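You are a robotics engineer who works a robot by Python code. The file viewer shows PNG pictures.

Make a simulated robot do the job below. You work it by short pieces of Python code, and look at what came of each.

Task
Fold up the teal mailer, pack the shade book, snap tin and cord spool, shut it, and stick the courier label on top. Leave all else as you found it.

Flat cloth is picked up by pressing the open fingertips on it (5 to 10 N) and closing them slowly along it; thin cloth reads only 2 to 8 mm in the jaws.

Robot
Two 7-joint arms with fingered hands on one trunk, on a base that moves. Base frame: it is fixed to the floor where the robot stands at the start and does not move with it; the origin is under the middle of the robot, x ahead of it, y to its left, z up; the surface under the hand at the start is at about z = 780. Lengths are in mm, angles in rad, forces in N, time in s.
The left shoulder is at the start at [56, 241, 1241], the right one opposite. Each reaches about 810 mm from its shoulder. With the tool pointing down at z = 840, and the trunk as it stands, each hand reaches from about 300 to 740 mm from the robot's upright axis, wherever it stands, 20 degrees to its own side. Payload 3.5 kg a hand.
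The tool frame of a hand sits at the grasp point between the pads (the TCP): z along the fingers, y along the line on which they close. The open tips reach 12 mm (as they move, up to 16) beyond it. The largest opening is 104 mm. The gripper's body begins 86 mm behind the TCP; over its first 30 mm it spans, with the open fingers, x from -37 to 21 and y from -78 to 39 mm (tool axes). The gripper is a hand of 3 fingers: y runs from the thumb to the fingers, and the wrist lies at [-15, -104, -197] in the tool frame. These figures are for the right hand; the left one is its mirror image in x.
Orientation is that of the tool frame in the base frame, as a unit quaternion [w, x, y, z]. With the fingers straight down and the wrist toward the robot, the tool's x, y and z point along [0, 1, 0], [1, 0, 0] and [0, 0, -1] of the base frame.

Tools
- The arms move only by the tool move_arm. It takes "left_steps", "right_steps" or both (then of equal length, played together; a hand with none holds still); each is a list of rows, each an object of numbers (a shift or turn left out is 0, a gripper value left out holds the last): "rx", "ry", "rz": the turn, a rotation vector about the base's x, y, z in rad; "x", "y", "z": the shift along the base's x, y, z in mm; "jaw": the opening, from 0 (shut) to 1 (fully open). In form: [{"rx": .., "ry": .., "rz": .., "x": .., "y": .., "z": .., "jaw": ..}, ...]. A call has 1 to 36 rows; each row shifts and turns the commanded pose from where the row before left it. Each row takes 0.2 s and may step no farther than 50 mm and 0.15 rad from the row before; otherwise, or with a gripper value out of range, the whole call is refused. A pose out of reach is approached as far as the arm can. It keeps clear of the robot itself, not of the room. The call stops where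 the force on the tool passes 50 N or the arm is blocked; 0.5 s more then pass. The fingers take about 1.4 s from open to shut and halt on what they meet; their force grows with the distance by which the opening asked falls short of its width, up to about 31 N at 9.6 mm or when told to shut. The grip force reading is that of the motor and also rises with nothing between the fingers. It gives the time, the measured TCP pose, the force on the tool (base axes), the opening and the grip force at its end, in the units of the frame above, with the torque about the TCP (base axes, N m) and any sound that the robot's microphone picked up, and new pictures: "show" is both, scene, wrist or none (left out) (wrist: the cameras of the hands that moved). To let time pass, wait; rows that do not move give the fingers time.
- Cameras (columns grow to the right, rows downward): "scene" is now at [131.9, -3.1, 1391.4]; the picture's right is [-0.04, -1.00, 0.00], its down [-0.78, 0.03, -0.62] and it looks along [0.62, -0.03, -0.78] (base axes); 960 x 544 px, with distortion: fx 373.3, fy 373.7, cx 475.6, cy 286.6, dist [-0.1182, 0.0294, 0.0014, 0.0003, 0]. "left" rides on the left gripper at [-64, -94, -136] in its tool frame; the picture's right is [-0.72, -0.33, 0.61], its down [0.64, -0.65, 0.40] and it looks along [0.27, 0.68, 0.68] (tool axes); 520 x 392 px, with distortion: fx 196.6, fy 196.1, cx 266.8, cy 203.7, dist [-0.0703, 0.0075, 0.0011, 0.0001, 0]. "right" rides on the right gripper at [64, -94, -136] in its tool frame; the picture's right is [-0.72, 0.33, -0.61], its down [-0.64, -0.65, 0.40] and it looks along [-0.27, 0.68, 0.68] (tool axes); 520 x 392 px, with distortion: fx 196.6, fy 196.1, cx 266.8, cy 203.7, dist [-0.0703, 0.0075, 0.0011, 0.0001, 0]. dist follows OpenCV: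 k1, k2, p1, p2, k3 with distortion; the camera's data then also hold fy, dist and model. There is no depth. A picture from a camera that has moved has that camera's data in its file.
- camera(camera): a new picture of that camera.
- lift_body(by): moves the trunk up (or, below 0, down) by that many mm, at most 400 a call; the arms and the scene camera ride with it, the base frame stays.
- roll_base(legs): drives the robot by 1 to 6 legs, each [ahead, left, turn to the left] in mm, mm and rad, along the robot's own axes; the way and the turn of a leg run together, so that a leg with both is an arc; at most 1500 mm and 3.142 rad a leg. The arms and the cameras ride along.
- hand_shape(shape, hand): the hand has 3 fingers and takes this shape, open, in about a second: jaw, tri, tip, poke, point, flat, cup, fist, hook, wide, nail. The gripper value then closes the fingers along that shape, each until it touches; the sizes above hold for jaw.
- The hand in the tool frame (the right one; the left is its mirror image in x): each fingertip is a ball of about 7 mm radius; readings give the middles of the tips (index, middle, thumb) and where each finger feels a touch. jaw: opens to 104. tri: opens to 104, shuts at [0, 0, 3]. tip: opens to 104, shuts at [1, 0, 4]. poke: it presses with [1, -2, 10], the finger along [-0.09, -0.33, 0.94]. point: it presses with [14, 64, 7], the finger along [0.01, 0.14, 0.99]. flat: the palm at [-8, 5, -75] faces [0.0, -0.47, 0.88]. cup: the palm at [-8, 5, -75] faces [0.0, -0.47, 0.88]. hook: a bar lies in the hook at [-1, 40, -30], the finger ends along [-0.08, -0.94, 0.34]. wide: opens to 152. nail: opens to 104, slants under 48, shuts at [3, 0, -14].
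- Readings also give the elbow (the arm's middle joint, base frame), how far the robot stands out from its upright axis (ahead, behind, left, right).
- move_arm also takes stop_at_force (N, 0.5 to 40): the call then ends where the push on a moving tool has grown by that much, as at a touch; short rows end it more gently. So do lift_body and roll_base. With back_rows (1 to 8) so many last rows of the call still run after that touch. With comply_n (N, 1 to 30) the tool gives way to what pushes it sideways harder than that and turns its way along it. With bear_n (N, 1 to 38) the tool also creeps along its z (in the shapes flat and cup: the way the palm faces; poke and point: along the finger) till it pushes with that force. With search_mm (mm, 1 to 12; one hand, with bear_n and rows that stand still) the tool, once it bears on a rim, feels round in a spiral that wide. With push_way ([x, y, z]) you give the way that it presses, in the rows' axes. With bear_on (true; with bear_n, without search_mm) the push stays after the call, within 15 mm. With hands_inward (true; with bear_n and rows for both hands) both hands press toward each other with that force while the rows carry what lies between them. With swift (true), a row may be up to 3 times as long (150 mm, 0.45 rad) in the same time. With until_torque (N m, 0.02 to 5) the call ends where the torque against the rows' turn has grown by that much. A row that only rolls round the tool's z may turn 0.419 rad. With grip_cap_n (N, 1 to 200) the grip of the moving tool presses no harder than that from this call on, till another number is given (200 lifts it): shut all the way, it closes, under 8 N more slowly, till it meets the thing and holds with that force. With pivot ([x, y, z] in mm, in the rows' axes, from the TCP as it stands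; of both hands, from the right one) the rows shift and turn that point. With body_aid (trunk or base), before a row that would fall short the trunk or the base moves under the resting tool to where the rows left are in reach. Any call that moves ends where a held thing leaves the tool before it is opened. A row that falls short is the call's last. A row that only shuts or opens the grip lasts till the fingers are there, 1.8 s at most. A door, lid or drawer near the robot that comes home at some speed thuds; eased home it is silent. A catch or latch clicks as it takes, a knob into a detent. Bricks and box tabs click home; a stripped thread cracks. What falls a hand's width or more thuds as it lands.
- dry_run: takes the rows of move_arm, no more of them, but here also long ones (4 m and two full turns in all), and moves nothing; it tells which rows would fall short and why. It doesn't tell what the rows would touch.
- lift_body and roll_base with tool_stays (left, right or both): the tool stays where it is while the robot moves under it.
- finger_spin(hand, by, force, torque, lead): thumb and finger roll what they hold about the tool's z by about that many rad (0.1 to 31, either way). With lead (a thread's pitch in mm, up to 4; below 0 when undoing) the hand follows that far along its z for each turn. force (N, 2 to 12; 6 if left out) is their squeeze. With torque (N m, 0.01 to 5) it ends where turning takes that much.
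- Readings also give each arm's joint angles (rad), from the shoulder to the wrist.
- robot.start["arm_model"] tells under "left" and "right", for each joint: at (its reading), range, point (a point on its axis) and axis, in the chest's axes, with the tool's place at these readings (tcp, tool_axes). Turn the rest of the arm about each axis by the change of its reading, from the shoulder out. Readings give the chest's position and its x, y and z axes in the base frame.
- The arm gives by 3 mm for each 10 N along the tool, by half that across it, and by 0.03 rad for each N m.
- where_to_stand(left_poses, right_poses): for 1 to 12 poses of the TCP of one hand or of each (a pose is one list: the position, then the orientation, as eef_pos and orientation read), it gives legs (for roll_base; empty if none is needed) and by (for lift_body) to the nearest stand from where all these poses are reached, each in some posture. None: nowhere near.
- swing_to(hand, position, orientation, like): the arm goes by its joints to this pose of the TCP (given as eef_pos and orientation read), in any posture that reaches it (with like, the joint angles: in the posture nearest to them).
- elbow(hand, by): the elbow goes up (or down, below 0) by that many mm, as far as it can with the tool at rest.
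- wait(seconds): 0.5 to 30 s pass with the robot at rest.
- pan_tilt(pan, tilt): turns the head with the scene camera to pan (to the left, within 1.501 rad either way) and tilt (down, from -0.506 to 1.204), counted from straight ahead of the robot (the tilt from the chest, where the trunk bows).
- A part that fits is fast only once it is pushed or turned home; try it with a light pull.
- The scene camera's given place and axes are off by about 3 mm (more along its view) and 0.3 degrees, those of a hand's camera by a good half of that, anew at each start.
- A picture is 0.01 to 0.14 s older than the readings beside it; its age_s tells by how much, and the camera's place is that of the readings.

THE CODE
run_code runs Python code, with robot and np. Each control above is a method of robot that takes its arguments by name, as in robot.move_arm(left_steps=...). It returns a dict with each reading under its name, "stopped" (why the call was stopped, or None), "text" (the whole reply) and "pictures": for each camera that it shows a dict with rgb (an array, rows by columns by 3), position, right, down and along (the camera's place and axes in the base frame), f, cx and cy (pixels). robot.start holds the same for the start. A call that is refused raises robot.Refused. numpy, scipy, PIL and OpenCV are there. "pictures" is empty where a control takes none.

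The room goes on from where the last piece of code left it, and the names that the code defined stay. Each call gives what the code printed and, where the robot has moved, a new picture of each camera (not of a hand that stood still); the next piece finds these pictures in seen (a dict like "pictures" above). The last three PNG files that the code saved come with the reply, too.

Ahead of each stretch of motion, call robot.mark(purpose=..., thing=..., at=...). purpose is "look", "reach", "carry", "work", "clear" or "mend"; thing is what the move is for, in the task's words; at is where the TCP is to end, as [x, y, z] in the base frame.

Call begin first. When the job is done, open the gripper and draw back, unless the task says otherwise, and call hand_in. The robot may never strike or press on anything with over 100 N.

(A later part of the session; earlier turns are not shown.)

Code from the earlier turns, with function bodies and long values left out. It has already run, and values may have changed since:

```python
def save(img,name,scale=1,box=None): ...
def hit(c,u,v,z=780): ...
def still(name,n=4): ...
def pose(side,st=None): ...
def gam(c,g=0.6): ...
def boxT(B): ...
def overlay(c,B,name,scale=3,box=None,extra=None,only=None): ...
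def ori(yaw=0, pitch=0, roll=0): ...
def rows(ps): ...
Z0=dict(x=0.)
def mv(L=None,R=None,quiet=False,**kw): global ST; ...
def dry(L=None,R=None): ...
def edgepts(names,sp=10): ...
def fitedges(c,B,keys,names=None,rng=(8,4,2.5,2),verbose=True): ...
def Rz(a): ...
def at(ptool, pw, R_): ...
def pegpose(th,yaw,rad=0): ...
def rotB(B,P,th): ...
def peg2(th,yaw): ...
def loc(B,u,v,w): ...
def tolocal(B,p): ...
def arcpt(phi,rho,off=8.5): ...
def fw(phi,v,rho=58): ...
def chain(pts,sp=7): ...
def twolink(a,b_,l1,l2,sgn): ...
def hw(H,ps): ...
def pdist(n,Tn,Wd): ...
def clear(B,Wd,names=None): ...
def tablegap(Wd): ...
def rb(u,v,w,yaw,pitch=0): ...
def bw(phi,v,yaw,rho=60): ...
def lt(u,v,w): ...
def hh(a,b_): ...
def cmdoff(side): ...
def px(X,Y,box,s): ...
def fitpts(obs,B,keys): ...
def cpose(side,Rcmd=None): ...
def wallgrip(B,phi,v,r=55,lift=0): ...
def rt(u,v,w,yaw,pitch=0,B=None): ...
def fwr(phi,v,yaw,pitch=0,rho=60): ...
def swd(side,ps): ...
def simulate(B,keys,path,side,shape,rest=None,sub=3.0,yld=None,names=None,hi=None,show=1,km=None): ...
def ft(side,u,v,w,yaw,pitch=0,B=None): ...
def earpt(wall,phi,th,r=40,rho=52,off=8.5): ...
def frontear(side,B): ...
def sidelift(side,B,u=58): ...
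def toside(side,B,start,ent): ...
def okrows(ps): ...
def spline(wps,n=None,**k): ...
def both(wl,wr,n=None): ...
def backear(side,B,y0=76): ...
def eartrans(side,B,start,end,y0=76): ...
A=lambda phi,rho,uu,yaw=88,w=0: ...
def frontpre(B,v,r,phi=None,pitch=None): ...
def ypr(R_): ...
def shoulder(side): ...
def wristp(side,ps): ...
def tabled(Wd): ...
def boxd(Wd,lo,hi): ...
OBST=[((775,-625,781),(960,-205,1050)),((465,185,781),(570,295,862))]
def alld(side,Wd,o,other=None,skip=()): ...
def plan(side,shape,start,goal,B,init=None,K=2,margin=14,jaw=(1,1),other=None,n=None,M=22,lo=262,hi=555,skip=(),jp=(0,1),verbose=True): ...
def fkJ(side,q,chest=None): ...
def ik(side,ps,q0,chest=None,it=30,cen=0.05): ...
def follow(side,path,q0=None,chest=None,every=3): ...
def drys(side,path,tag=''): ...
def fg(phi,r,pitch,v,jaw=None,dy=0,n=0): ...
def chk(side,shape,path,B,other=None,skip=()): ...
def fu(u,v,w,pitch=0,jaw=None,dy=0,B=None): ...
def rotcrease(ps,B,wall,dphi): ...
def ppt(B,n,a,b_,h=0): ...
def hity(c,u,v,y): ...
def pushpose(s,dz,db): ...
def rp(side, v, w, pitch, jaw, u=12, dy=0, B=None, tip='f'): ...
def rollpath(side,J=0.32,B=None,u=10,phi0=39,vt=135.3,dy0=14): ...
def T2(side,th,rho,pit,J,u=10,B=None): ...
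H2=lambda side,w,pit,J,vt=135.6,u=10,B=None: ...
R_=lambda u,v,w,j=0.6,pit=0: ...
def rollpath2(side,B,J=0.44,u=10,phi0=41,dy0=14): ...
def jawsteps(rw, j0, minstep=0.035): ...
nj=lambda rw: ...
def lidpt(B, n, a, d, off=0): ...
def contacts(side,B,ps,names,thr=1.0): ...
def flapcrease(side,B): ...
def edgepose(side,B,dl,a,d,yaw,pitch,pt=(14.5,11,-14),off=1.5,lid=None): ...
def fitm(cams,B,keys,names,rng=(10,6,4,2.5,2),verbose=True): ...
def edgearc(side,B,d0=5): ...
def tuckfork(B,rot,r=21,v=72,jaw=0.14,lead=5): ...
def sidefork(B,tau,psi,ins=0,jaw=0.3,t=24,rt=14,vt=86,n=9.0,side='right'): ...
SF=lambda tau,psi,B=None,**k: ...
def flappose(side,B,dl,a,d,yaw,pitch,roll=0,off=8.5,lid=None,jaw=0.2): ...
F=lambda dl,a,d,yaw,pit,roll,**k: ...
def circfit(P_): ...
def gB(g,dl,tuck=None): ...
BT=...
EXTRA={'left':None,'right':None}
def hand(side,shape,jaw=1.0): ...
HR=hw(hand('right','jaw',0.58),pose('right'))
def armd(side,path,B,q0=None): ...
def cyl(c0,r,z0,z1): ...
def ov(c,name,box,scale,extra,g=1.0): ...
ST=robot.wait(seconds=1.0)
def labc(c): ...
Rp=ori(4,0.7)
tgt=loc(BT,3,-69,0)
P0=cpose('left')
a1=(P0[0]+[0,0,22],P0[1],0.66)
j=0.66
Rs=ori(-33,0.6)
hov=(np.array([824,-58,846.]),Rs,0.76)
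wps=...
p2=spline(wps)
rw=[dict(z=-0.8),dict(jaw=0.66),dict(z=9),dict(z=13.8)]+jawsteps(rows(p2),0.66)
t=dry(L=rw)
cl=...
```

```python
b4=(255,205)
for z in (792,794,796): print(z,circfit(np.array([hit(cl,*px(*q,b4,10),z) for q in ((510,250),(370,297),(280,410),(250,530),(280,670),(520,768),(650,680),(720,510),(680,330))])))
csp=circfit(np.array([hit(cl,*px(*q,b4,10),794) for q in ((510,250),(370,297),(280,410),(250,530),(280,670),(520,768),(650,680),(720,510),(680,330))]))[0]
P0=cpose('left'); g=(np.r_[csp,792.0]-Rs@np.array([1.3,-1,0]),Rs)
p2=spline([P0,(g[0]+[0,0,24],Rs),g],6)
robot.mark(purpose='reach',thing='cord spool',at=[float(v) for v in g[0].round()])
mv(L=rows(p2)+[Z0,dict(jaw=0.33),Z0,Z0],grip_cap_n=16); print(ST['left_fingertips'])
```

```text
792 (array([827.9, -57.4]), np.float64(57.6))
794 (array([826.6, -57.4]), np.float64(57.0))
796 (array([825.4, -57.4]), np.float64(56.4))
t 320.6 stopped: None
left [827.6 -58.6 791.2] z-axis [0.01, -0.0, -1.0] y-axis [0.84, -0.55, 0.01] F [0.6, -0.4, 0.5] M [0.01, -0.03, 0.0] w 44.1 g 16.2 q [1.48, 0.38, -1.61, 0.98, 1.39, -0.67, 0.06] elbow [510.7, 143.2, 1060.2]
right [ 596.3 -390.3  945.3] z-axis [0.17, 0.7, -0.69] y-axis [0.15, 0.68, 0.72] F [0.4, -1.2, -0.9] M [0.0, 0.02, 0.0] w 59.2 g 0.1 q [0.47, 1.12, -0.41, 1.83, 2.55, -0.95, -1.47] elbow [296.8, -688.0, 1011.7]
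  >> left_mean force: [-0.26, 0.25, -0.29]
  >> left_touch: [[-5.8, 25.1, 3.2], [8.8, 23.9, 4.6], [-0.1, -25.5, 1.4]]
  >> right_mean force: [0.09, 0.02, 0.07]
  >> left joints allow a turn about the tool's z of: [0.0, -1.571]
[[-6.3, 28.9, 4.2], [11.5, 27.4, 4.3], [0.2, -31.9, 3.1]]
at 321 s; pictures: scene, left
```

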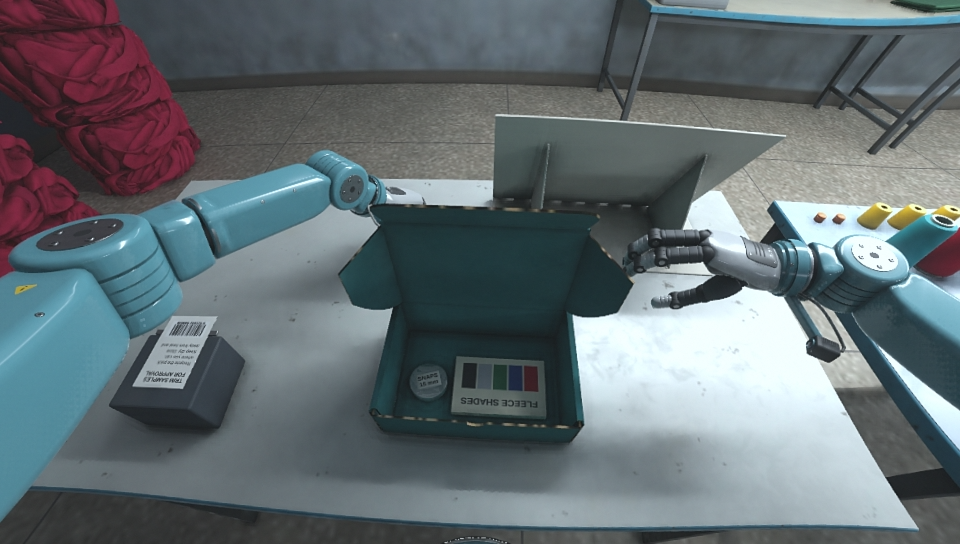

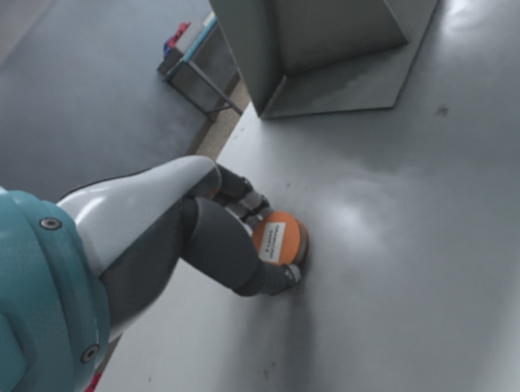

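```python
EXTRA['left']=np.array([(1.5+22*np.cos(t),-1+22*np.sin(t),4.0,7.5) for t in np.linspace(0,2*np.pi,9)[:-1]])
j=0.45; P0=cpose('left'); Rp=ori(0,0.7); tgt=loc(BT,5,12,0); tgt[2]=806.2
wps=[P0+(j,),(P0[0]+[-5,4,22],P0[1],j),(np.array([775,-8,858.]),ori(-28,-1),j),(np.array([690,42,880.]),ori(-18,-7),j),(np.array([575,56,895.]),ori(1,-18),j),(np.array([496,12,905.]),ori(13,-27),j),(np.array([481,-62,908.]),ori(16,-23),j),(np.array([503,-140,897.]),ori(9,-9),j),(tgt+[-6,8,50],ori(2,-1),j),(tgt+[0,0,16],Rp,j)]
p2=spline(wps,24)+[(tgt+[0,0,5],Rp,j),(tgt,Rp,j)]
chk('left','jaw',p2,BT,other=HR,skip=('base',)); armd('left',p2,BT)
t=dry(L=nj(rows(p2)))
if 'every row is in reach' in t:
    robot.mark(purpose='carry',thing='cord spool',at=[float(v) for v in tgt.round()])
    mv(L=nj(rows(p2)))
```

```text
table:0/539 table:16/532 table:38/514 lid:36/491 dustM:34/467 dustM:33/445 dustM:36/422 dustM:38/398 dustM:42/376 dustM:48/356 dustM:57/335 dustM:67/316 dustM:64/297 dustM:56/276 dustM:46/262 dustM:37/255 dustM:26/249 topM:24/253 topM:25/256 topM:37/266 front:36/279 front:30/296 front:31/314 lid:25/327 back:23/333 table:18/337 table:13/339
arm [74, 81, 91, 97, 102, 107, 110, 111, 110, 111, 114, 118, 121, 119, 114, 105, 99, 94, 99, 95, 86, 74, 61, 52, 50, 51, 53]
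DRY: every row is in reach
left fingertips at the last pose, as now bent (base frame): [[564.0, -202.0, 802.0], [563.0, -185.0, 802.0], [504.0, -196.0, 803.0]]
t 326.1 stopped: None
left [ 534.9 -196.4  805.7] z-axis [0.01, -0.0, -1.0] y-axis [1.0, -0.0, 0.01] F [-0.3, 1.4, 0.9] M [0.03, -0.01, 0.06] w 43.4 g 16.2 q [1.64, 0.1, -1.99, 2.1, 0.68, -1.61, 2.14] elbow [532.5, 63.1, 1096.2]
right [ 596.4 -390.4  945.3] z-axis [0.17, 0.7, -0.69] y-axis [0.15, 0.68, 0.72] F [0.8, 0.1, 0.3] M [-0.02, 0.03, 0.02] w 59.2 g 0.1 q [0.47, 1.13, -0.41, 1.83, 2.55, -0.95, -1.47] elbow [295.8, -693.7, 1013.8]
  >> left_touch: [[-5.3, 25.5, 3.7], [10.2, 23.4, 3.9], [-0.4, -26.2, 2.2]]
  >> left joints allow a turn about the tool's z of: [1.745, -1.222]
at 326 s; pictures: scene, left
```

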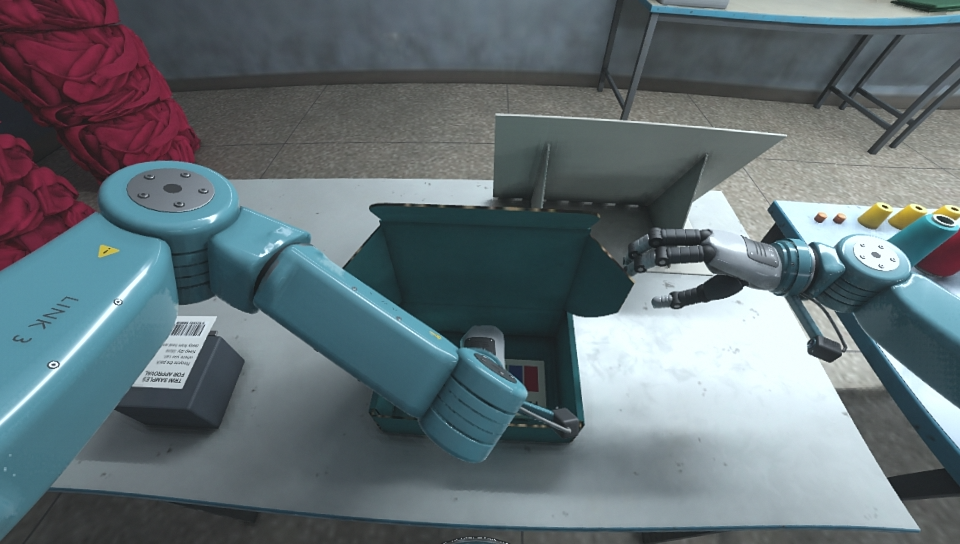

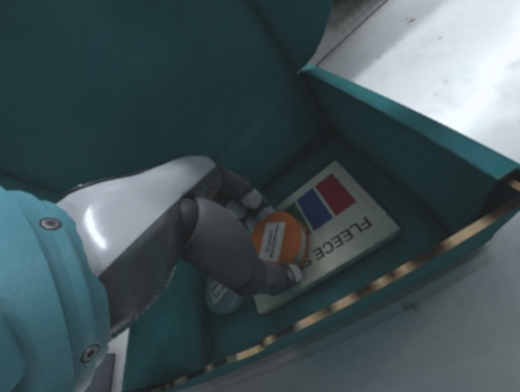

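```python
EXTRA['left']=None
for yaw,pit,jw in ((80,46,.58),(80,38,.58),(80,32,.58),(75,38,.58),(80,38,.75)):
    print('--',yaw,pit,jw)
    for g,dl in ((88,54),(88,97),(65,97),(45,95),(33,92)):
        B=gB(g,dl); p=flappose('left',B,dl,112,44,yaw,pit,jaw=jw)
        W=hw(hand('left','jaw',jw),p); o=boxT(B); d=pdist('dustM',o['dustM'],W); i=np.argsort(d)[:3]
        print(g,dl,p[0].round(),[(int(k),float(round(d[k],1))) for k in i],clear(B,W,['lid','topM','outM','tuck']),'printer',round(boxd(W,*OBST[1]).min()),swd('left',p))
```

```text
-- 80 46 0.58
88 54 [600. -12. 947.] [(13, 0.1), (14, 3.0), (15, 6.0)] {'lid': 29.9, 'topM': 84.9, 'outM': 84.9, 'tuck': 42.4} printer 92 409
88 97 [584. -41. 946.] [(13, 0.1), (0, 1.0), (14, 4.4)] {'lid': 20.2, 'topM': 63.5, 'outM': 63.5, 'tuck': 22.8} printer 92 385
65 97 [545. -39. 919.] [(13, 0.1), (0, 1.2), (14, 4.1)] {'lid': 10.3, 'topM': 44.3, 'outM': 44.3, 'tuck': 19.1} printer 64 363
45 95 [522. -36. 884.] [(13, 0.1), (0, 2.0), (14, 4.0)] {'lid': 8.2, 'topM': 37.2, 'outM': 36.9, 'tuck': 26.9} printer 29 362
33 92 [515. -34. 860.] [(13, 0.1), (0, 2.8), (14, 4.2)] {'lid': 10.2, 'topM': 15.1, 'outM': 15.1, 'tuck': 30.0} printer 5 371
-- 80 38 0.58
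88 54 [600.  -9. 951.] [(13, 0.1), (14, 2.3), (15, 4.4)] {'lid': 29.9, 'topM': 95.0, 'outM': 95.0, 'tuck': 36.4} printer 120 397
88 97 [584. -38. 951.] [(13, 0.1), (0, 1.0), (14, 3.3)] {'lid': 17.4, 'topM': 73.7, 'outM': 73.7, 'tuck': 18.1} printer 125 374
65 97 [545. -36. 923.] [(13, 0.1), (0, 1.2), (5, 1.8)] {'lid': 4.9, 'topM': 54.3, 'outM': 54.3, 'tuck': 14.2} printer 97 348
45 95 [522. -33. 888.] [(13, 0.1), (0, 2.0), (5, 2.2)] {'lid': 2.2, 'topM': 38.9, 'outM': 39.1, 'tuck': 23.3} printer 62 344
33 92 [515. -30. 864.] [(13, 0.1), (0, 2.7), (14, 3.0)] {'lid': 4.4, 'topM': 15.1, 'outM': 15.2, 'tuck': 25.1} printer 38 351
-- 80 32 0.58
88 54 [600.  -7. 954.] [(13, 0.1), (14, 1.6), (15, 3.2)] {'lid': 27.4, 'topM': 102.4, 'outM': 102.4, 'tuck': 31.9} printer 142 390
88 97 [584. -36. 954.] [(13, 0.1), (0, 1.0), (4, 1.6)] {'lid': 15.1, 'topM': 81.5, 'outM': 81.5, 'tuck': 15.2} printer 149 367
65 97 [545. -34. 926.] [(5, -2.7), (4, -0.2), (13, 0.1)] {'lid': 1.4, 'topM': 61.6, 'outM': 61.6, 'tuck': 11.3} printer 122 338
45 95 [522. -31. 891.] [(5, -2.3), (13, 0.1), (4, 0.3)] {'lid': -2.3, 'topM': 38.9, 'outM': 39.1, 'tuck': 19.8} printer 87 331
33 92 [515. -29. 868.] [(5, 0.1), (13, 0.1), (14, 2.1)] {'lid': 0.1, 'topM': 15.1, 'outM': 15.2, 'tuck': 21.8} printer 63 337
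-- 75 38 0.58
88 54 [597.  -9. 951.] [(13, 0.1), (14, 2.0), (15, 3.9)] {'lid': 31.4, 'topM': 94.5, 'outM': 94.5, 'tuck': 38.0} printer 122 378
88 97 [581. -38. 951.] [(13, 0.1), (0, 2.5), (14, 3.3)] {'lid': 18.7, 'topM': 73.4, 'outM': 73.4, 'tuck': 19.5} printer 125 355
65 97 [542. -36. 923.] [(13, 0.1), (0, 2.7), (14, 2.8)] {'lid': 6.5, 'topM': 53.8, 'outM': 53.8, 'tuck': 15.3} printer 98 329
45 95 [519. -33. 888.] [(13, 0.1), (14, 2.7), (0, 3.5)] {'lid': 3.8, 'topM': 38.9, 'outM': 39.0, 'tuck': 23.1} printer 62 327
33 92 [512. -30. 864.] [(13, 0.1), (14, 3.0), (0, 4.2)] {'lid': 5.9, 'topM': 15.1, 'outM': 15.1, 'tuck': 24.5} printer 39 334
-- 80 38 0.75
88 54 [599.  -2. 946.] [(13, 0.1), (14, 2.3), (15, 4.4)] {'lid': 29.9, 'topM': 100.1, 'outM': 100.1, 'tuck': 43.4} printer 114 400
88 97 [583. -31. 945.] [(13, 0.1), (0, 1.0), (14, 3.3)] {'lid': 20.2, 'topM': 75.5, 'outM': 75.5, 'tuck': 23.2} printer 119 377
65 97 [544. -29. 917.] [(13, 0.1), (0, 1.2), (14, 2.9)] {'lid': 11.1, 'topM': 61.0, 'outM': 61.0, 'tuck': 19.3} printer 92 351
45 95 [521. -26. 882.] [(13, 0.1), (0, 2.0), (14, 2.8)] {'lid': 9.2, 'topM': 38.9, 'outM': 39.1, 'tuck': 26.9} printer 57 348
33 92 [514. -24. 859.] [(13, 0.1), (0, 2.7), (14, 3.0)] {'lid': 11.3, 'topM': 15.1, 'outM': 15.2, 'tuck': 31.7} printer 33 355
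at 326 s; pictures: none, as the robot has not moved
```

```python
P0=cpose('left'); a1=(P0[0]+[0,0,22],P0[1],0.74)
Lw=flappose('left',BT,50,116,42,80,41,jaw=0.74); Lw=(Lw[0]+[4,14,0],Lw[1],0.74)
p2=plan('left','jaw',a1,Lw,BT,init=[(loc(BT,20,10,150),ori(-10,0)),(loc(BT,100,-80,140),ori(-50,10)),(loc(BT,50,-240,160),ori(-80,35))],jaw=(.74,.74),margin=22,M=30,other=HR,lo=255)
for p in p2: print(p[0].round(),ypr(p[1]).round())
armd('left',p2,BT); drys('left',[P0]+p2); follow('left',p2)
```

```text
20 rows lid:16/330 lid:17/320 lid:18/309 lid:19/298 front:21/287 front:22/277 front:22/268 front:24/261 front:27/256 front:32/255 topM:27/256 topM:23/259 outM:36/266 dustM:32/277 dustM:29/297 dustM:22/328 dustM:28/358 dustM:31/380 dustM:24/396 dustM:19/407 dustM:16/416
[ 535. -196.  828.] [-0.  1. -0.]
[ 534. -195.  833.] [-5.  2. -0.]
[ 533. -194.  839.] [-10.   3.  -0.]
[ 532. -191.  845.] [-15.   4.  -0.]
[ 530. -188.  852.] [-21.   5.  -0.]
[ 529. -184.  859.] [-27.   6.  -0.]
[ 527. -178.  866.] [-34.   6.  -0.]
[ 525. -170.  873.] [-41.   7.   0.]
[ 523. -160.  880.] [-48.   7.   1.]
[ 521. -147.  887.] [-55.   7.   1.]
[ 519. -130.  893.] [-62.   7.   2.]
[ 518. -107.  900.] [-70.   7.   3.]
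[517. -77. 907.] [-77.   7.   4.]
[519. -38. 913.] [-83.   7.   5.]
[525.  -0. 919.] [-87.  10.   6.]
[537.  34. 926.] [-88.  15.   6.]
[553.  48. 932.] [-88.  21.   6.]
[567.  48. 937.] [-86.  27.   4.]
[582.  40. 941.] [-85.  32.   3.]
[595.  27. 945.] [-84.  37.   2.]
[608.  10. 948.] [-83.  41.   0.]
arm [54, 58, 65, 72, 78, 87, 92, 95, 94, 90, 90, 95, 107, 131, 162, 183, 172, 159, 146, 133, 120]
 every row is in reach
0 [1.68, 0.12, -1.94, 2.14, 0.73, -1.64, 2.13] err 0 elbow [ 532.   66. 1106.]
3 [1.73, 0.22, -1.97, 2.27, 0.6, -1.51, 1.95] err 0 elbow [ 530.   98. 1122.]
6 [1.79, 0.42, -1.98, 2.39, 0.5, -1.25, 1.67] err 0 elbow [ 517.  156. 1139.]
9 [1.9, 0.68, -2.03, 2.44, 0.59, -0.83, 1.21] err 0 elbow [ 480.  227. 1164.]
12 [2.31, 0.88, -2.41, 2.4, 1.27, -0.3, 0.22] err 0 elbow [ 417.  278. 1230.]
15 [2.05, 1.39, -2.07, 2.15, 2.31, -0.78, -1.26] err 0 elbow [ 311.  349. 1150.]
18 [1.71, 1.33, -1.8, 1.85, 2.79, -0.89, -1.68] err 0 elbow [ 329.  344. 1128.]
20 [1.32, 1.22, -1.39, 1.75, 2.84, -0.9, -1.66] err 0 elbow [ 349.  332. 1089.]
at 326 s; pictures: scene
```

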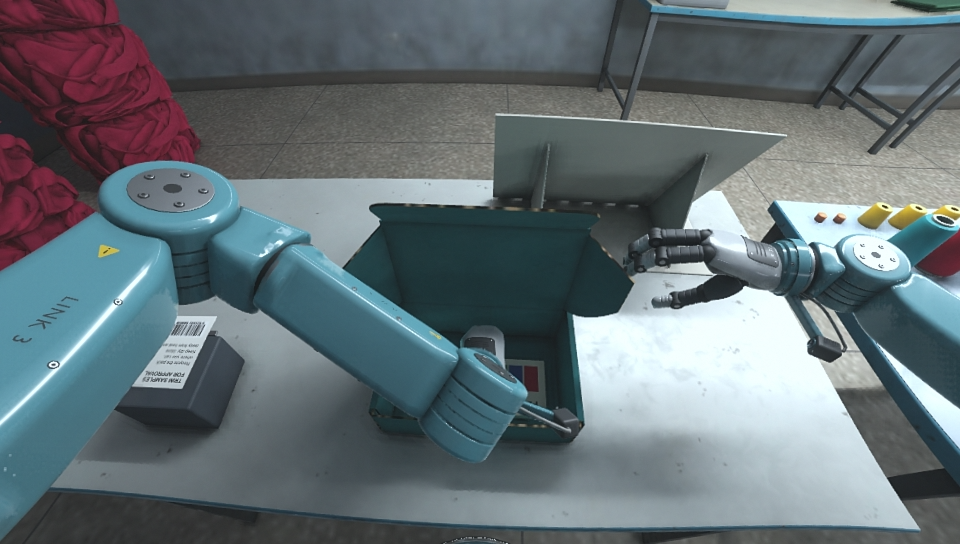

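```python
rw=[dict(z=-0.8),dict(jaw=0.74),dict(z=9),dict(z=13.8)]+nj(rows(p2))
t=dry(L=rw)
if 'every row is in reach' in t:
    robot.mark(purpose='reach',thing='teal mailer (dust flaps)',at=[float(v) for v in Lw[0].round()])
    mv(L=rw); cl=still('left'); cs=still('scene'); cr=still('right')
    overlay(cs,BT,'b.png',3,(320,170,660,460)); overlay(cl,BT,'a.png',2); overlay(cr,BT,'c.png',2)
```

```text
DRY: every row is in reach
left fingertips at the last pose, as now bent (base frame): [[605.0, -14.0, 965.0], [623.0, -12.0, 964.0], [605.0, 32.0, 926.0]]
t 333.0 stopped: None
left [608.2  10.5 948.4] z-axis [0.08, -0.65, -0.75] y-axis [0.09, -0.75, 0.66] F [0.9, 0.6, -0.5] M [0.01, -0.02, -0.02] w 76.0 g 0.1 q [1.38, 1.23, -1.46, 1.75, 2.88, -0.9, -1.68] elbow [350.1, 333.0, 1092.2]
right [ 596.3 -390.2  945.5] z-axis [0.17, 0.7, -0.69] y-axis [0.14, 0.68, 0.72] F [0.4, -0.7, -0.2] M [-0.01, -0.01, 0.0] w 59.2 g 0.0 q [0.47, 1.13, -0.41, 1.84, 2.55, -0.94, -1.47] elbow [297.0, -690.3, 1013.9]
  >> left joints allow a turn about the tool's z of: [2.269, -0.698]
at 333 s; pictures: scene, left, b.png, a.png, c.png
```

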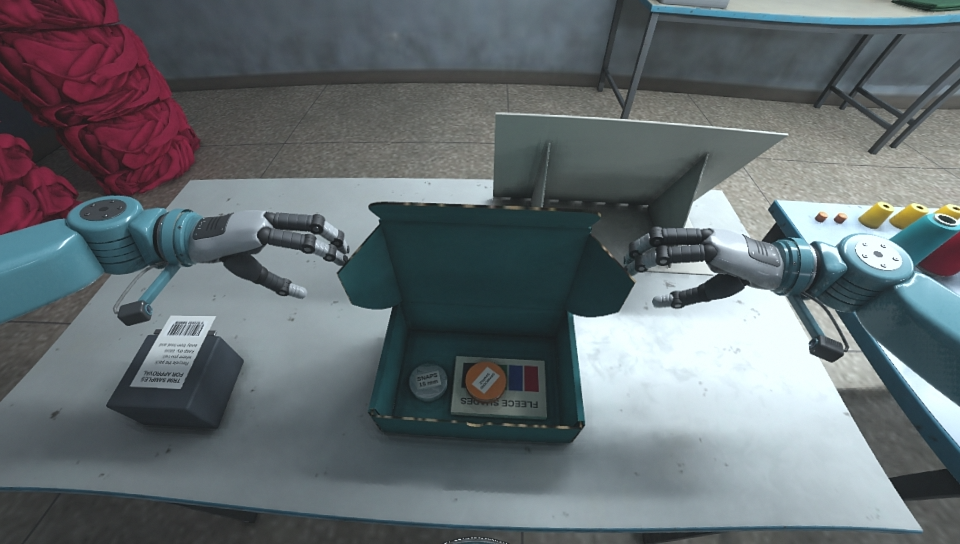

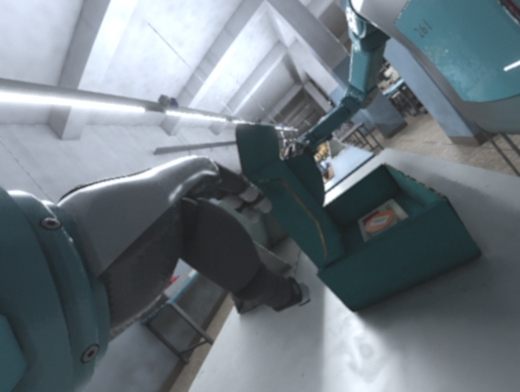

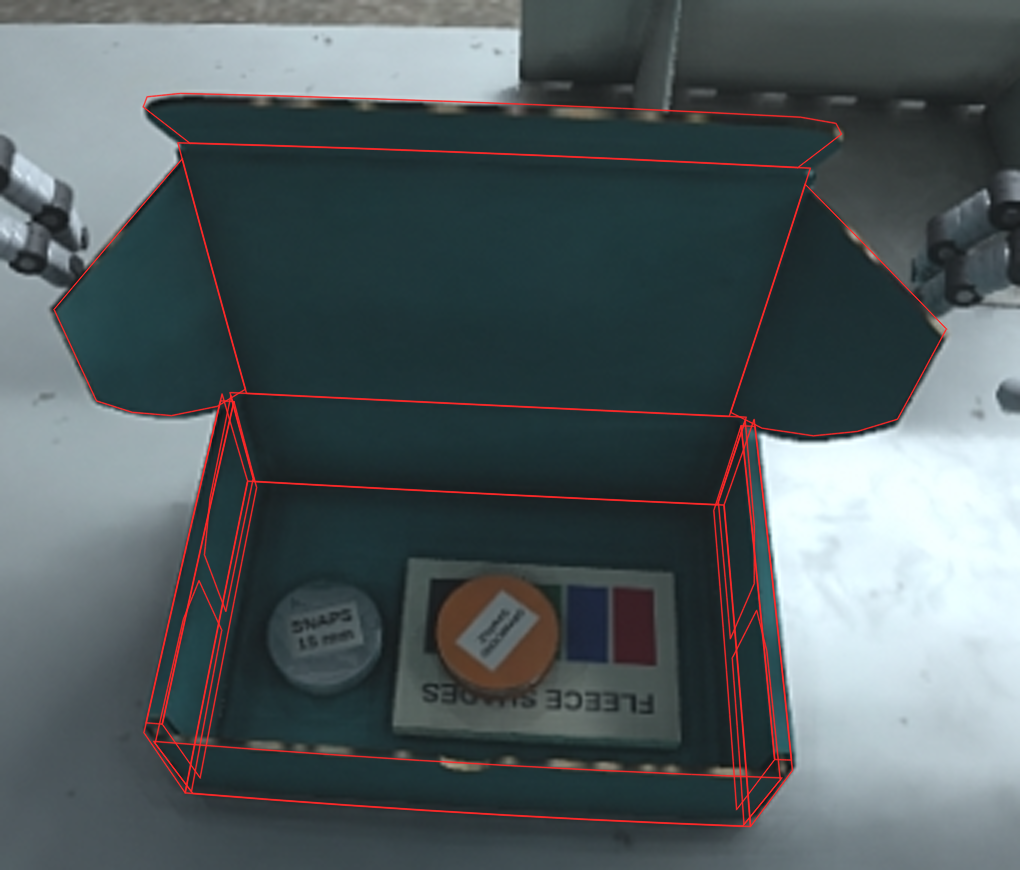

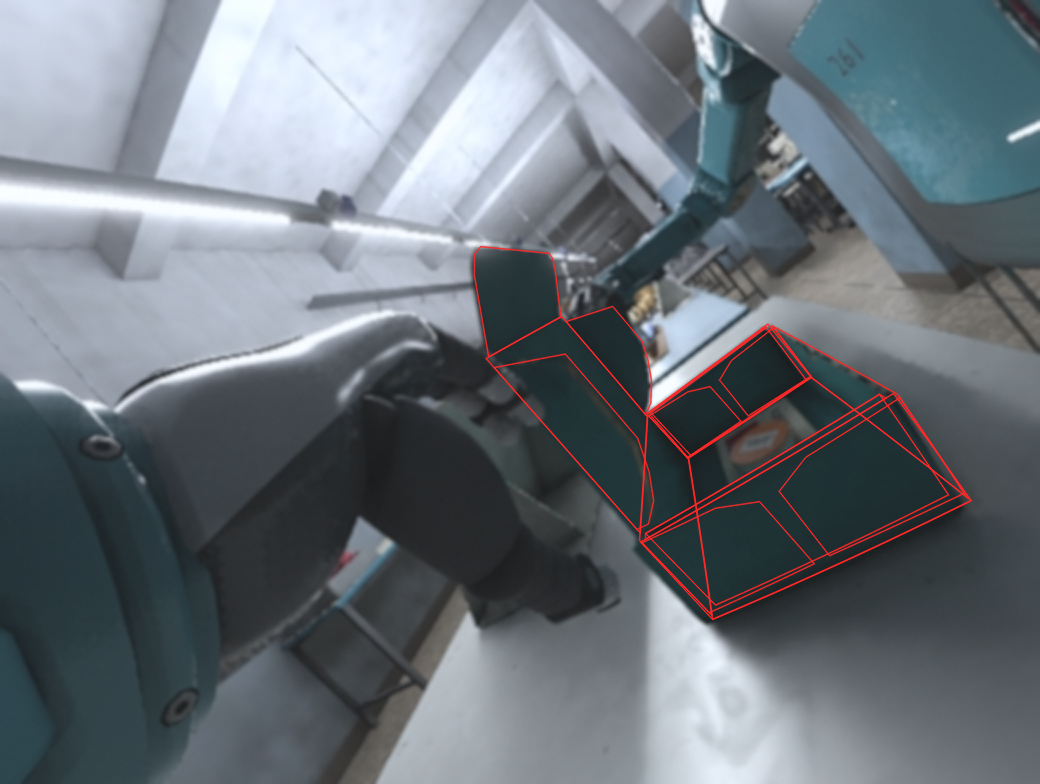

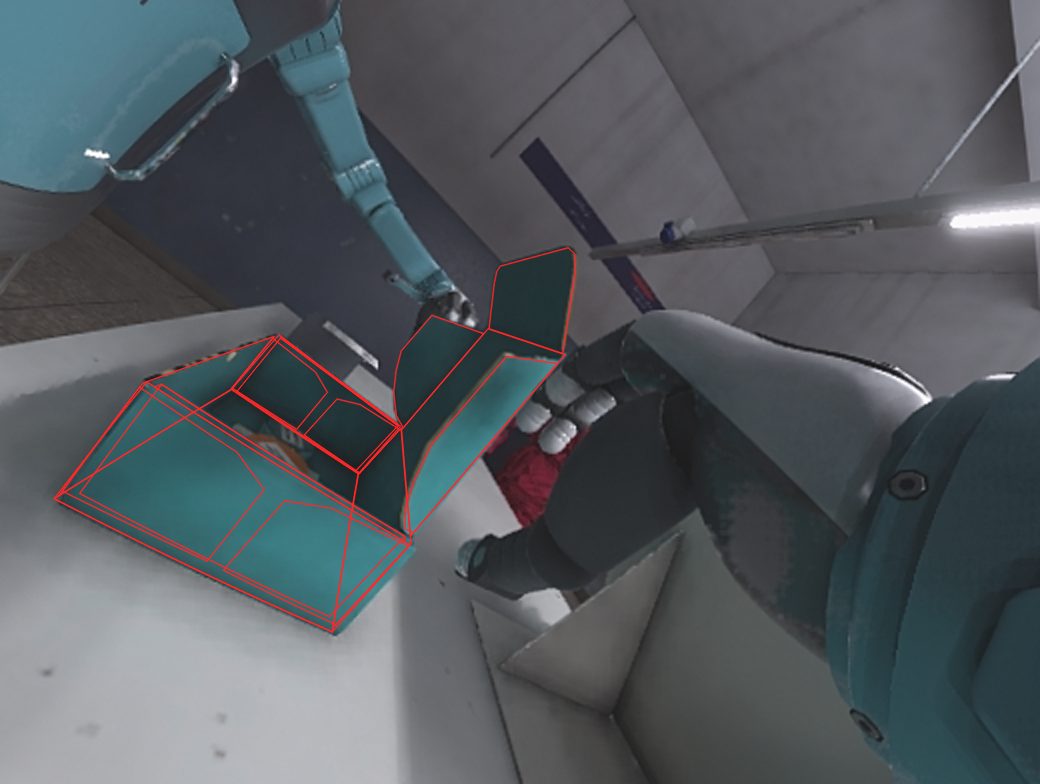

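```python
Bf=fitm([cs,cr,cl],BT,['x','y','yaw','back','lid','dustM','dustP','tuck'],['lid','dustM','dustP','tuck','front','outP','outM','base'])
BT.update(x=(BT['x']+Bf['x'])/2,y=(BT['y']+Bf['y'])/2)
def fp(side,g,dl,a=116,d=42):
    B=gB(g,dl)
    return flappose(side,B,dl,a,d,80,41,jaw=0.74) if side=='left' else flappose(side,B,dl,a,d,80,45,jaw=0.58)
g0=180-BT['back']-BT['lid']; print(g0)
seq=[(g0,50,38),(g0,58,50),(g0,68,63),(g0,78,76),(g0-1,87,86),(g0-3,94,94),(g0-7,97,97),(g0-12,97,97),(g0-17,97,97),(70,97,97)]
PLc=cpose('left'); PRc=cpose('right')
pl=[PLc]+[fp('left',g,a_) for g,a_,b_ in seq]; pr=[PRc]+[fp('right',g,b_) for g,a_,b_ in seq]
for a_,b_ in zip(pl,pr): print(a_[0].round(1),b_[0].round(1))
seq2=[(g,dl) for g,dl in zip(np.linspace(66,29,9),(97,97,97,96,95,94,93,93,93))]
dry(L=nj(rows(pl+[fp('left',*s) for s in seq2])),R=nj(rows(pr+[fp('right',*s) for s in seq2])))
follow('left',pl+[fp('left',*s) for s in seq2]); follow('right',pr+[fp('right',*s) for s in seq2])
```

```text
fit {'x': 540.3, 'y': -185.1, 'yaw': 177.0, 'back': 88.9, 'lid': 2.8, 'dustM': 53.6, 'dustP': 41.8, 'tuck': 37.1} n [21, 43, 0] med 0.23
88.5
[608.2  10.5 948.4] [ 596.3 -390.2  945.5]
[603.8  -3.7 948.4] [ 592.3 -370.2  952. ]
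[599.2  -7.5 948.3] [ 585.  -364.9  951.8]
[594.2 -13.1 948.2] [ 578.5 -357.7  951.6]
[590.3 -19.4 948.1] [ 573.9 -349.2  951.5]
[585.8 -25.5 947.2] [ 569.7 -342.   950.6]
[580.6 -30.4 945.5] [ 564.9 -335.8  948.8]
[572.5 -32.2 941.6] [ 557.1 -333.1  944.9]
[563.3 -31.7 936. ] [ 547.8 -332.6  939.3]
[554.6 -31.2 929.6] [ 539.2 -332.1  933. ]
[552.1 -31.  927.5] [ 536.7 -332.   930.9]
DRY: every row is in reach
left fingertips at the last pose, as now bent (base frame): [[508.0, -63.0, 879.0], [525.0, -61.0, 880.0], [506.0, 7.0, 820.0]]
right fingertips at the last pose, as now bent (base frame): [[494.0, -303.0, 879.0], [511.0, -307.0, 879.0], [488.0, -357.0, 826.0]]
0 [1.3, 1.22, -1.36, 1.76, 2.83, -0.9, -1.64] err 0 elbow [ 349.  333. 1086.]
3 [1.11, 1.21, -1.14, 1.86, 2.7, -0.83, -1.54] err 0 elbow [ 343.  332. 1068.]
6 [0.96, 1.19, -0.99, 1.94, 2.59, -0.79, -1.45] err 0 elbow [ 337.  330. 1052.]
9 [0.75, 1.21, -0.84, 2.02, 2.54, -0.76, -1.46] err 0 elbow [ 315.  334. 1042.]
12 [0.58, 1.21, -0.7, 2.05, 2.5, -0.76, -1.47] err 0 elbow [ 299.  334. 1030.]
15 [0.39, 1.18, -0.58, 2.06, 2.45, -0.78, -1.52] err 0 elbow [ 281.  331. 1015.]
18 [0.25, 1.11, -0.48, 2.03, 2.38, -0.82, -1.55] err 0 elbow [266. 323. 993.]
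19 [0.21, 1.08, -0.46, 2.01, 2.35, -0.84, -1.56] err 0 elbow [261. 319. 985.]
0 [0.45, 1.1, -0.36, 1.83, 2.51, -0.97, -1.43] err 0 elbow [ 297. -687. 1004.]
3 [0.38, 1.07, -0.3, 1.99, 2.36, -0.87, -1.27] err 0 elbow [ 290. -682.  993.]
6 [0.33, 1.01, -0.26, 2.07, 2.24, -0.84, -1.18] err 0 elbow [ 284. -674.  978.]
9 [0.17, 0.99, -0.16, 2.14, 2.2, -0.83, -1.2] err 0 elbow [ 258. -671.  967.]
12 [0.06, 0.94, -0.1, 2.17, 2.15, -0.86, -1.22] err 0 elbow [ 239. -664.  955.]
15 [-0.05, 0.87, -0.05, 2.17, 2.11, -0.9, -1.28] err 0 elbow [ 216. -652.  941.]
18 [-0.11, 0.8, -0.03, 2.13, 2.08, -0.95, -1.36] err 0 elbow [ 199. -638.  927.]
19 [-0.12, 0.77, -0.03, 2.11, 2.07, -0.97, -1.38] err 0 elbow [ 195. -632.  922.]
at 333 s; pictures: scene
```

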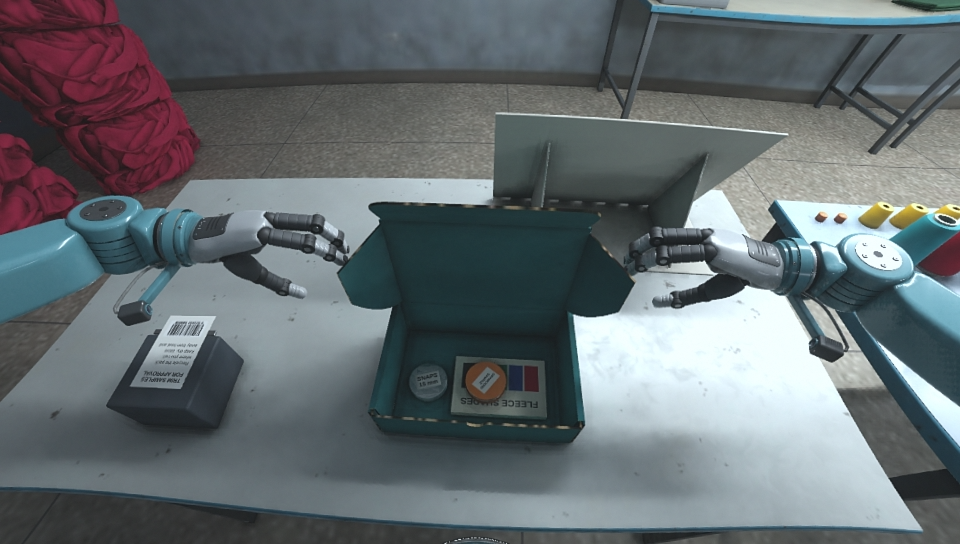

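```python
robot.mark(purpose='work',thing='teal mailer (dust flaps and lid)',at=[float(v) for v in pl[-1][0].round()])
mv(L=nj(rows(pl)),R=nj(rows(pr)))
cl=still('left'); cs=still('scene'); cr=still('right')
B1=gB(70,97); B1=fitm([cs,cr,cl],B1,['x','y','yaw','lid','dustM','dustP','tuck'],['lid','dustM','dustP','tuck','front','outP','outM','base'])
overlay(cs,B1,'b.png',3,(320,170,660,460)); overlay(cl,B1,'a.png',3,(200,100,520,340)); overlay(cr,B1,'c.png',3,(0,100,320,340))
```

```text
t 335.4 stopped: None
left [551.6 -30.1 928.3] z-axis [0.08, -0.65, -0.75] y-axis [0.09, -0.75, 0.66] F [1.0, 1.8, -0.4] M [-0.03, 0.02, 0.01] w 76.5 g 0.0 q [0.91, 1.26, -1.06, 2.02, 2.67, -0.72, -1.58] elbow [319.7, 340.3, 1061.7]
right [ 535.1 -332.6  929.3] z-axis [0.16, 0.69, -0.7] y-axis [0.16, 0.69, 0.71] F [0.1, -0.4, 0.1] M [0.05, 0.01, 0.02] w 60.4 g 0.1 q [0.29, 1.2, -0.42, 2.14, 2.5, -0.66, -1.47] elbow [268.0, -699.9, 1022.8]
  >> left_touch: [[-10.9, 50.5, 10.9], -, -]
  >> right_touch: [[9.7, 41.0, 12.0], -, -]
  >> left joints allow a turn about the tool's z of: [2.618, -0.698]
  >> right joints allow a turn about the tool's z of: [0.873, -2.793]
fit {'x': 534.4, 'y': -174.8, 'yaw': 176.9, 'lid': 8.8, 'dustM': 96.4, 'dustP': 97.0, 'tuck': 34.8} n [7, 27, 0] med 0.22
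at 335 s; pictures: scene, right, left, b.png, a.png, c.png
```

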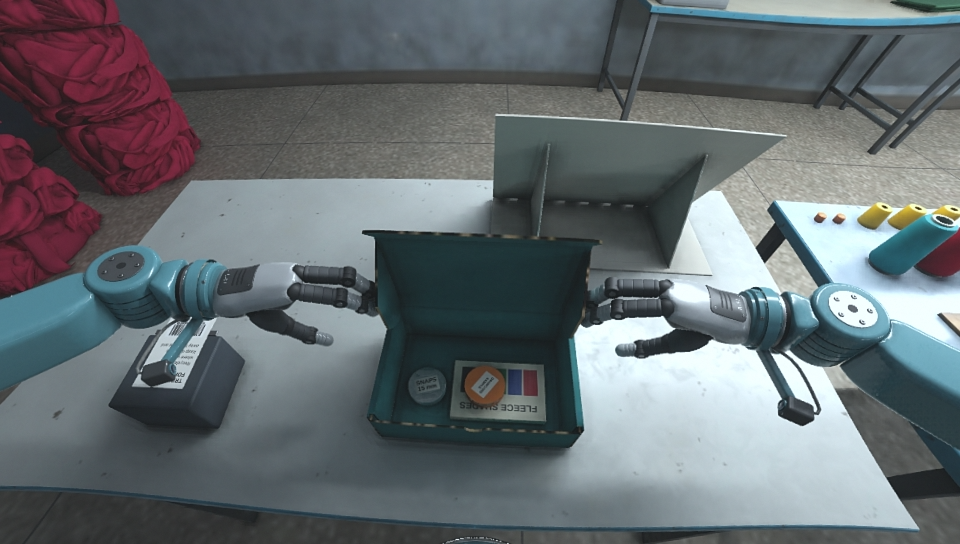

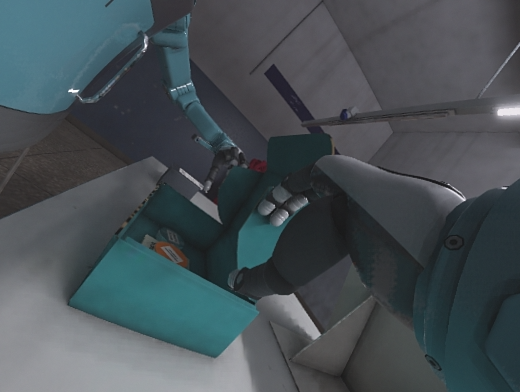

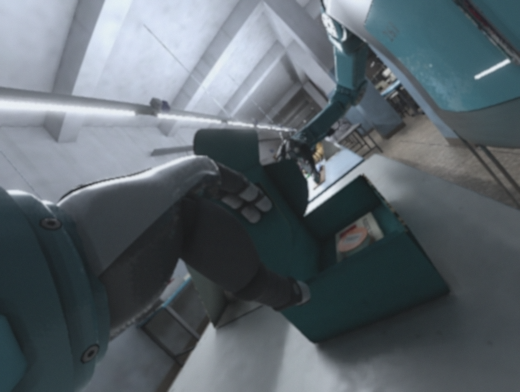

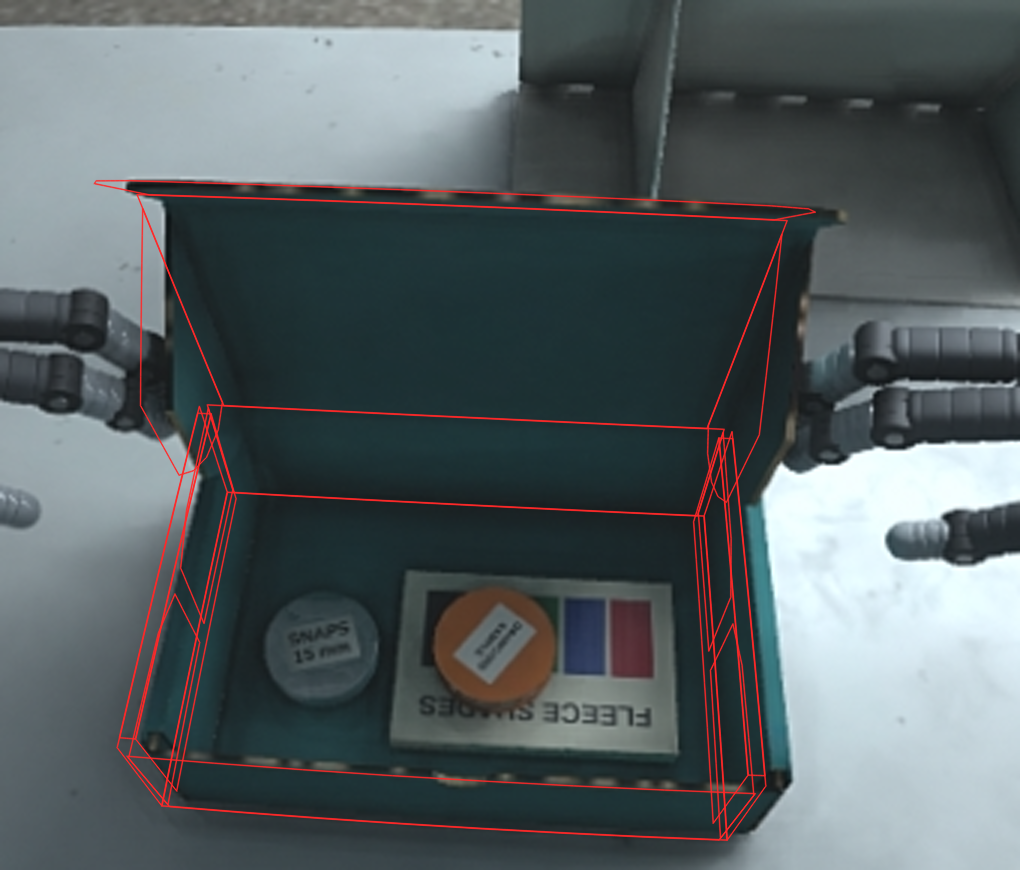

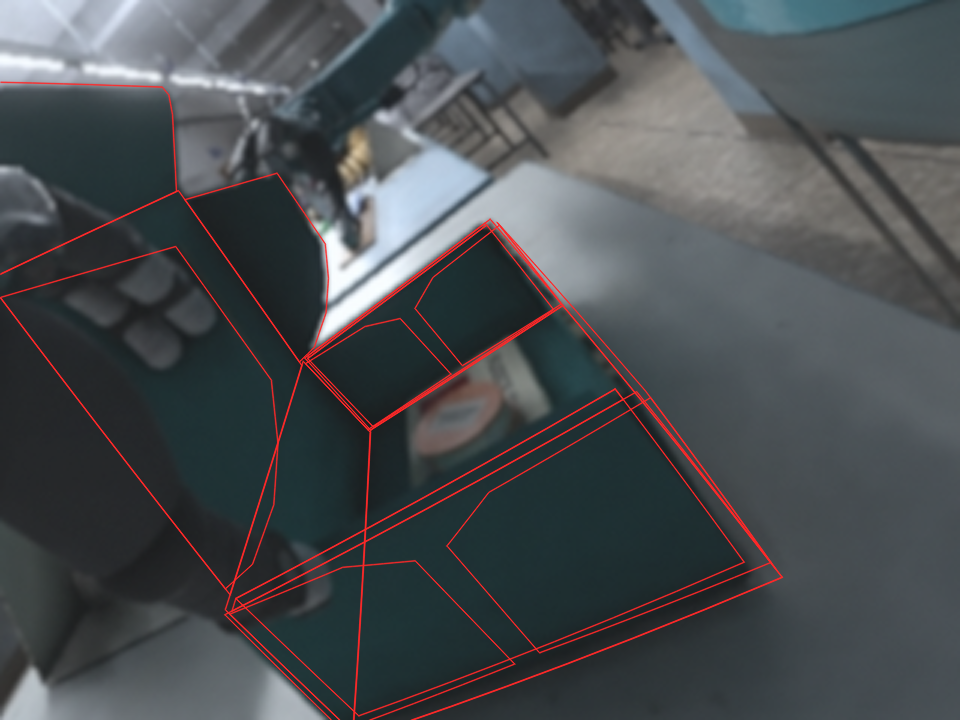

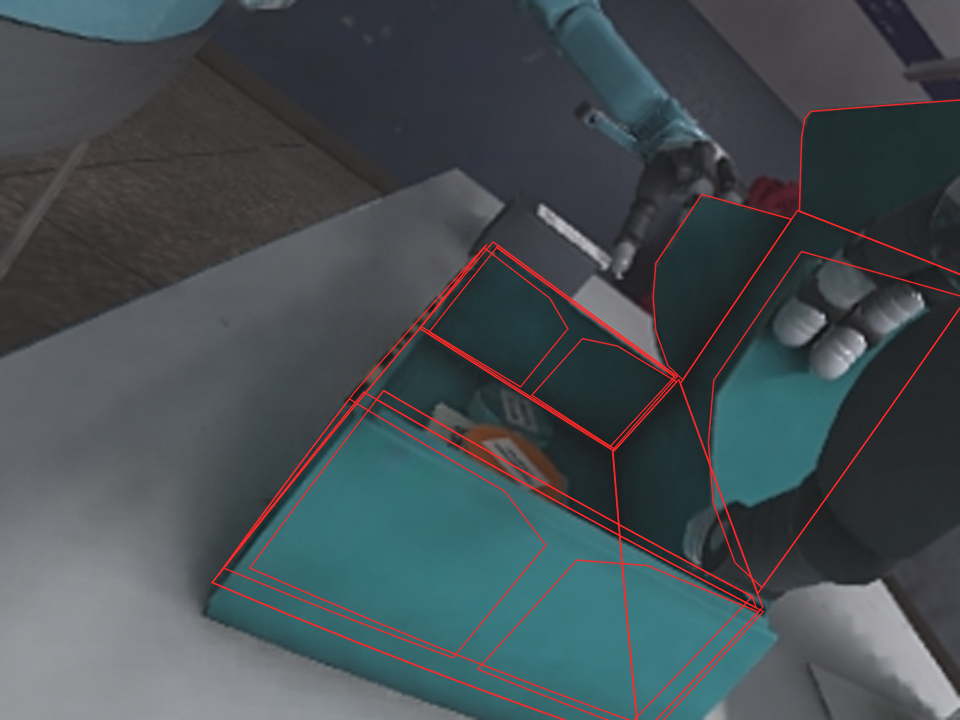

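```python
B1=gB(81,92); B1.update(x=533.5,y=-183.5)
B1=fitm([cs],B1,['x','y','yaw'],['front','outP','outM','base','topP','topM'],rng=(4,2.5,2))
B1=fitm([cs,cr],B1,['lid','tuck'],['lid','dustM','tuck'],rng=(4,2.5,2))
bx=(350,215,620,350); overlay(cs,B1,'b.png',6,bx); save(gam(cs)['rgb'],'a.png',6,bx); overlay(cr,B1,'c.png',3,(50,110,370,370))
print(B1)
for s in ('left','right'):
    p,R_=pose(s); T=np.array([p+R_@np.array(t) for t in ST[s+'_fingertips'][:2]]+[p+R_@np.array(ST[s+'_touch'][0])]); o=boxT(B1)['lid']; q=(T-o[1])@o[0]
    print(s,[(round(-a-159.6),round(abs(b_)-114,1),round(h)) for a,b_,h in q])
```

```text
fit {'x': 533.5, 'y': -183.5, 'yaw': 176.9} n [6] med 0.02
fit {'lid': 8.7, 'tuck': 36.9} n [3, 29] med 0.28
{'x': 533.525992761556, 'y': -183.4982038440916, 'z': 782.6, 'yaw': 176.93846160016085, 'back': 89, 'lid': 8.658936666728454, 'front': 88.5, 'fearP': 90, 'bearP': 90, 'outP': 90, 'fearM': 90, 'bearM': 90, 'outM': 90, 'topP': 90, 'innP': 90, 'topM': 90, 'innM': 90, 'dustP': 92, 'tuck': 36.940632318450135, 'dustM': 92, 'tilt': [0, 0, 0]}
left [(105, np.float64(2.6), 59), (103, np.float64(5.5), 43), (102, np.float64(-6.3), 63)]
right [(102, np.float64(4.7), 62), (100, np.float64(7.9), 45), (99, np.float64(-3.7), 64)]
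at 335 s; pictures: b.png, a.png, c.png
```

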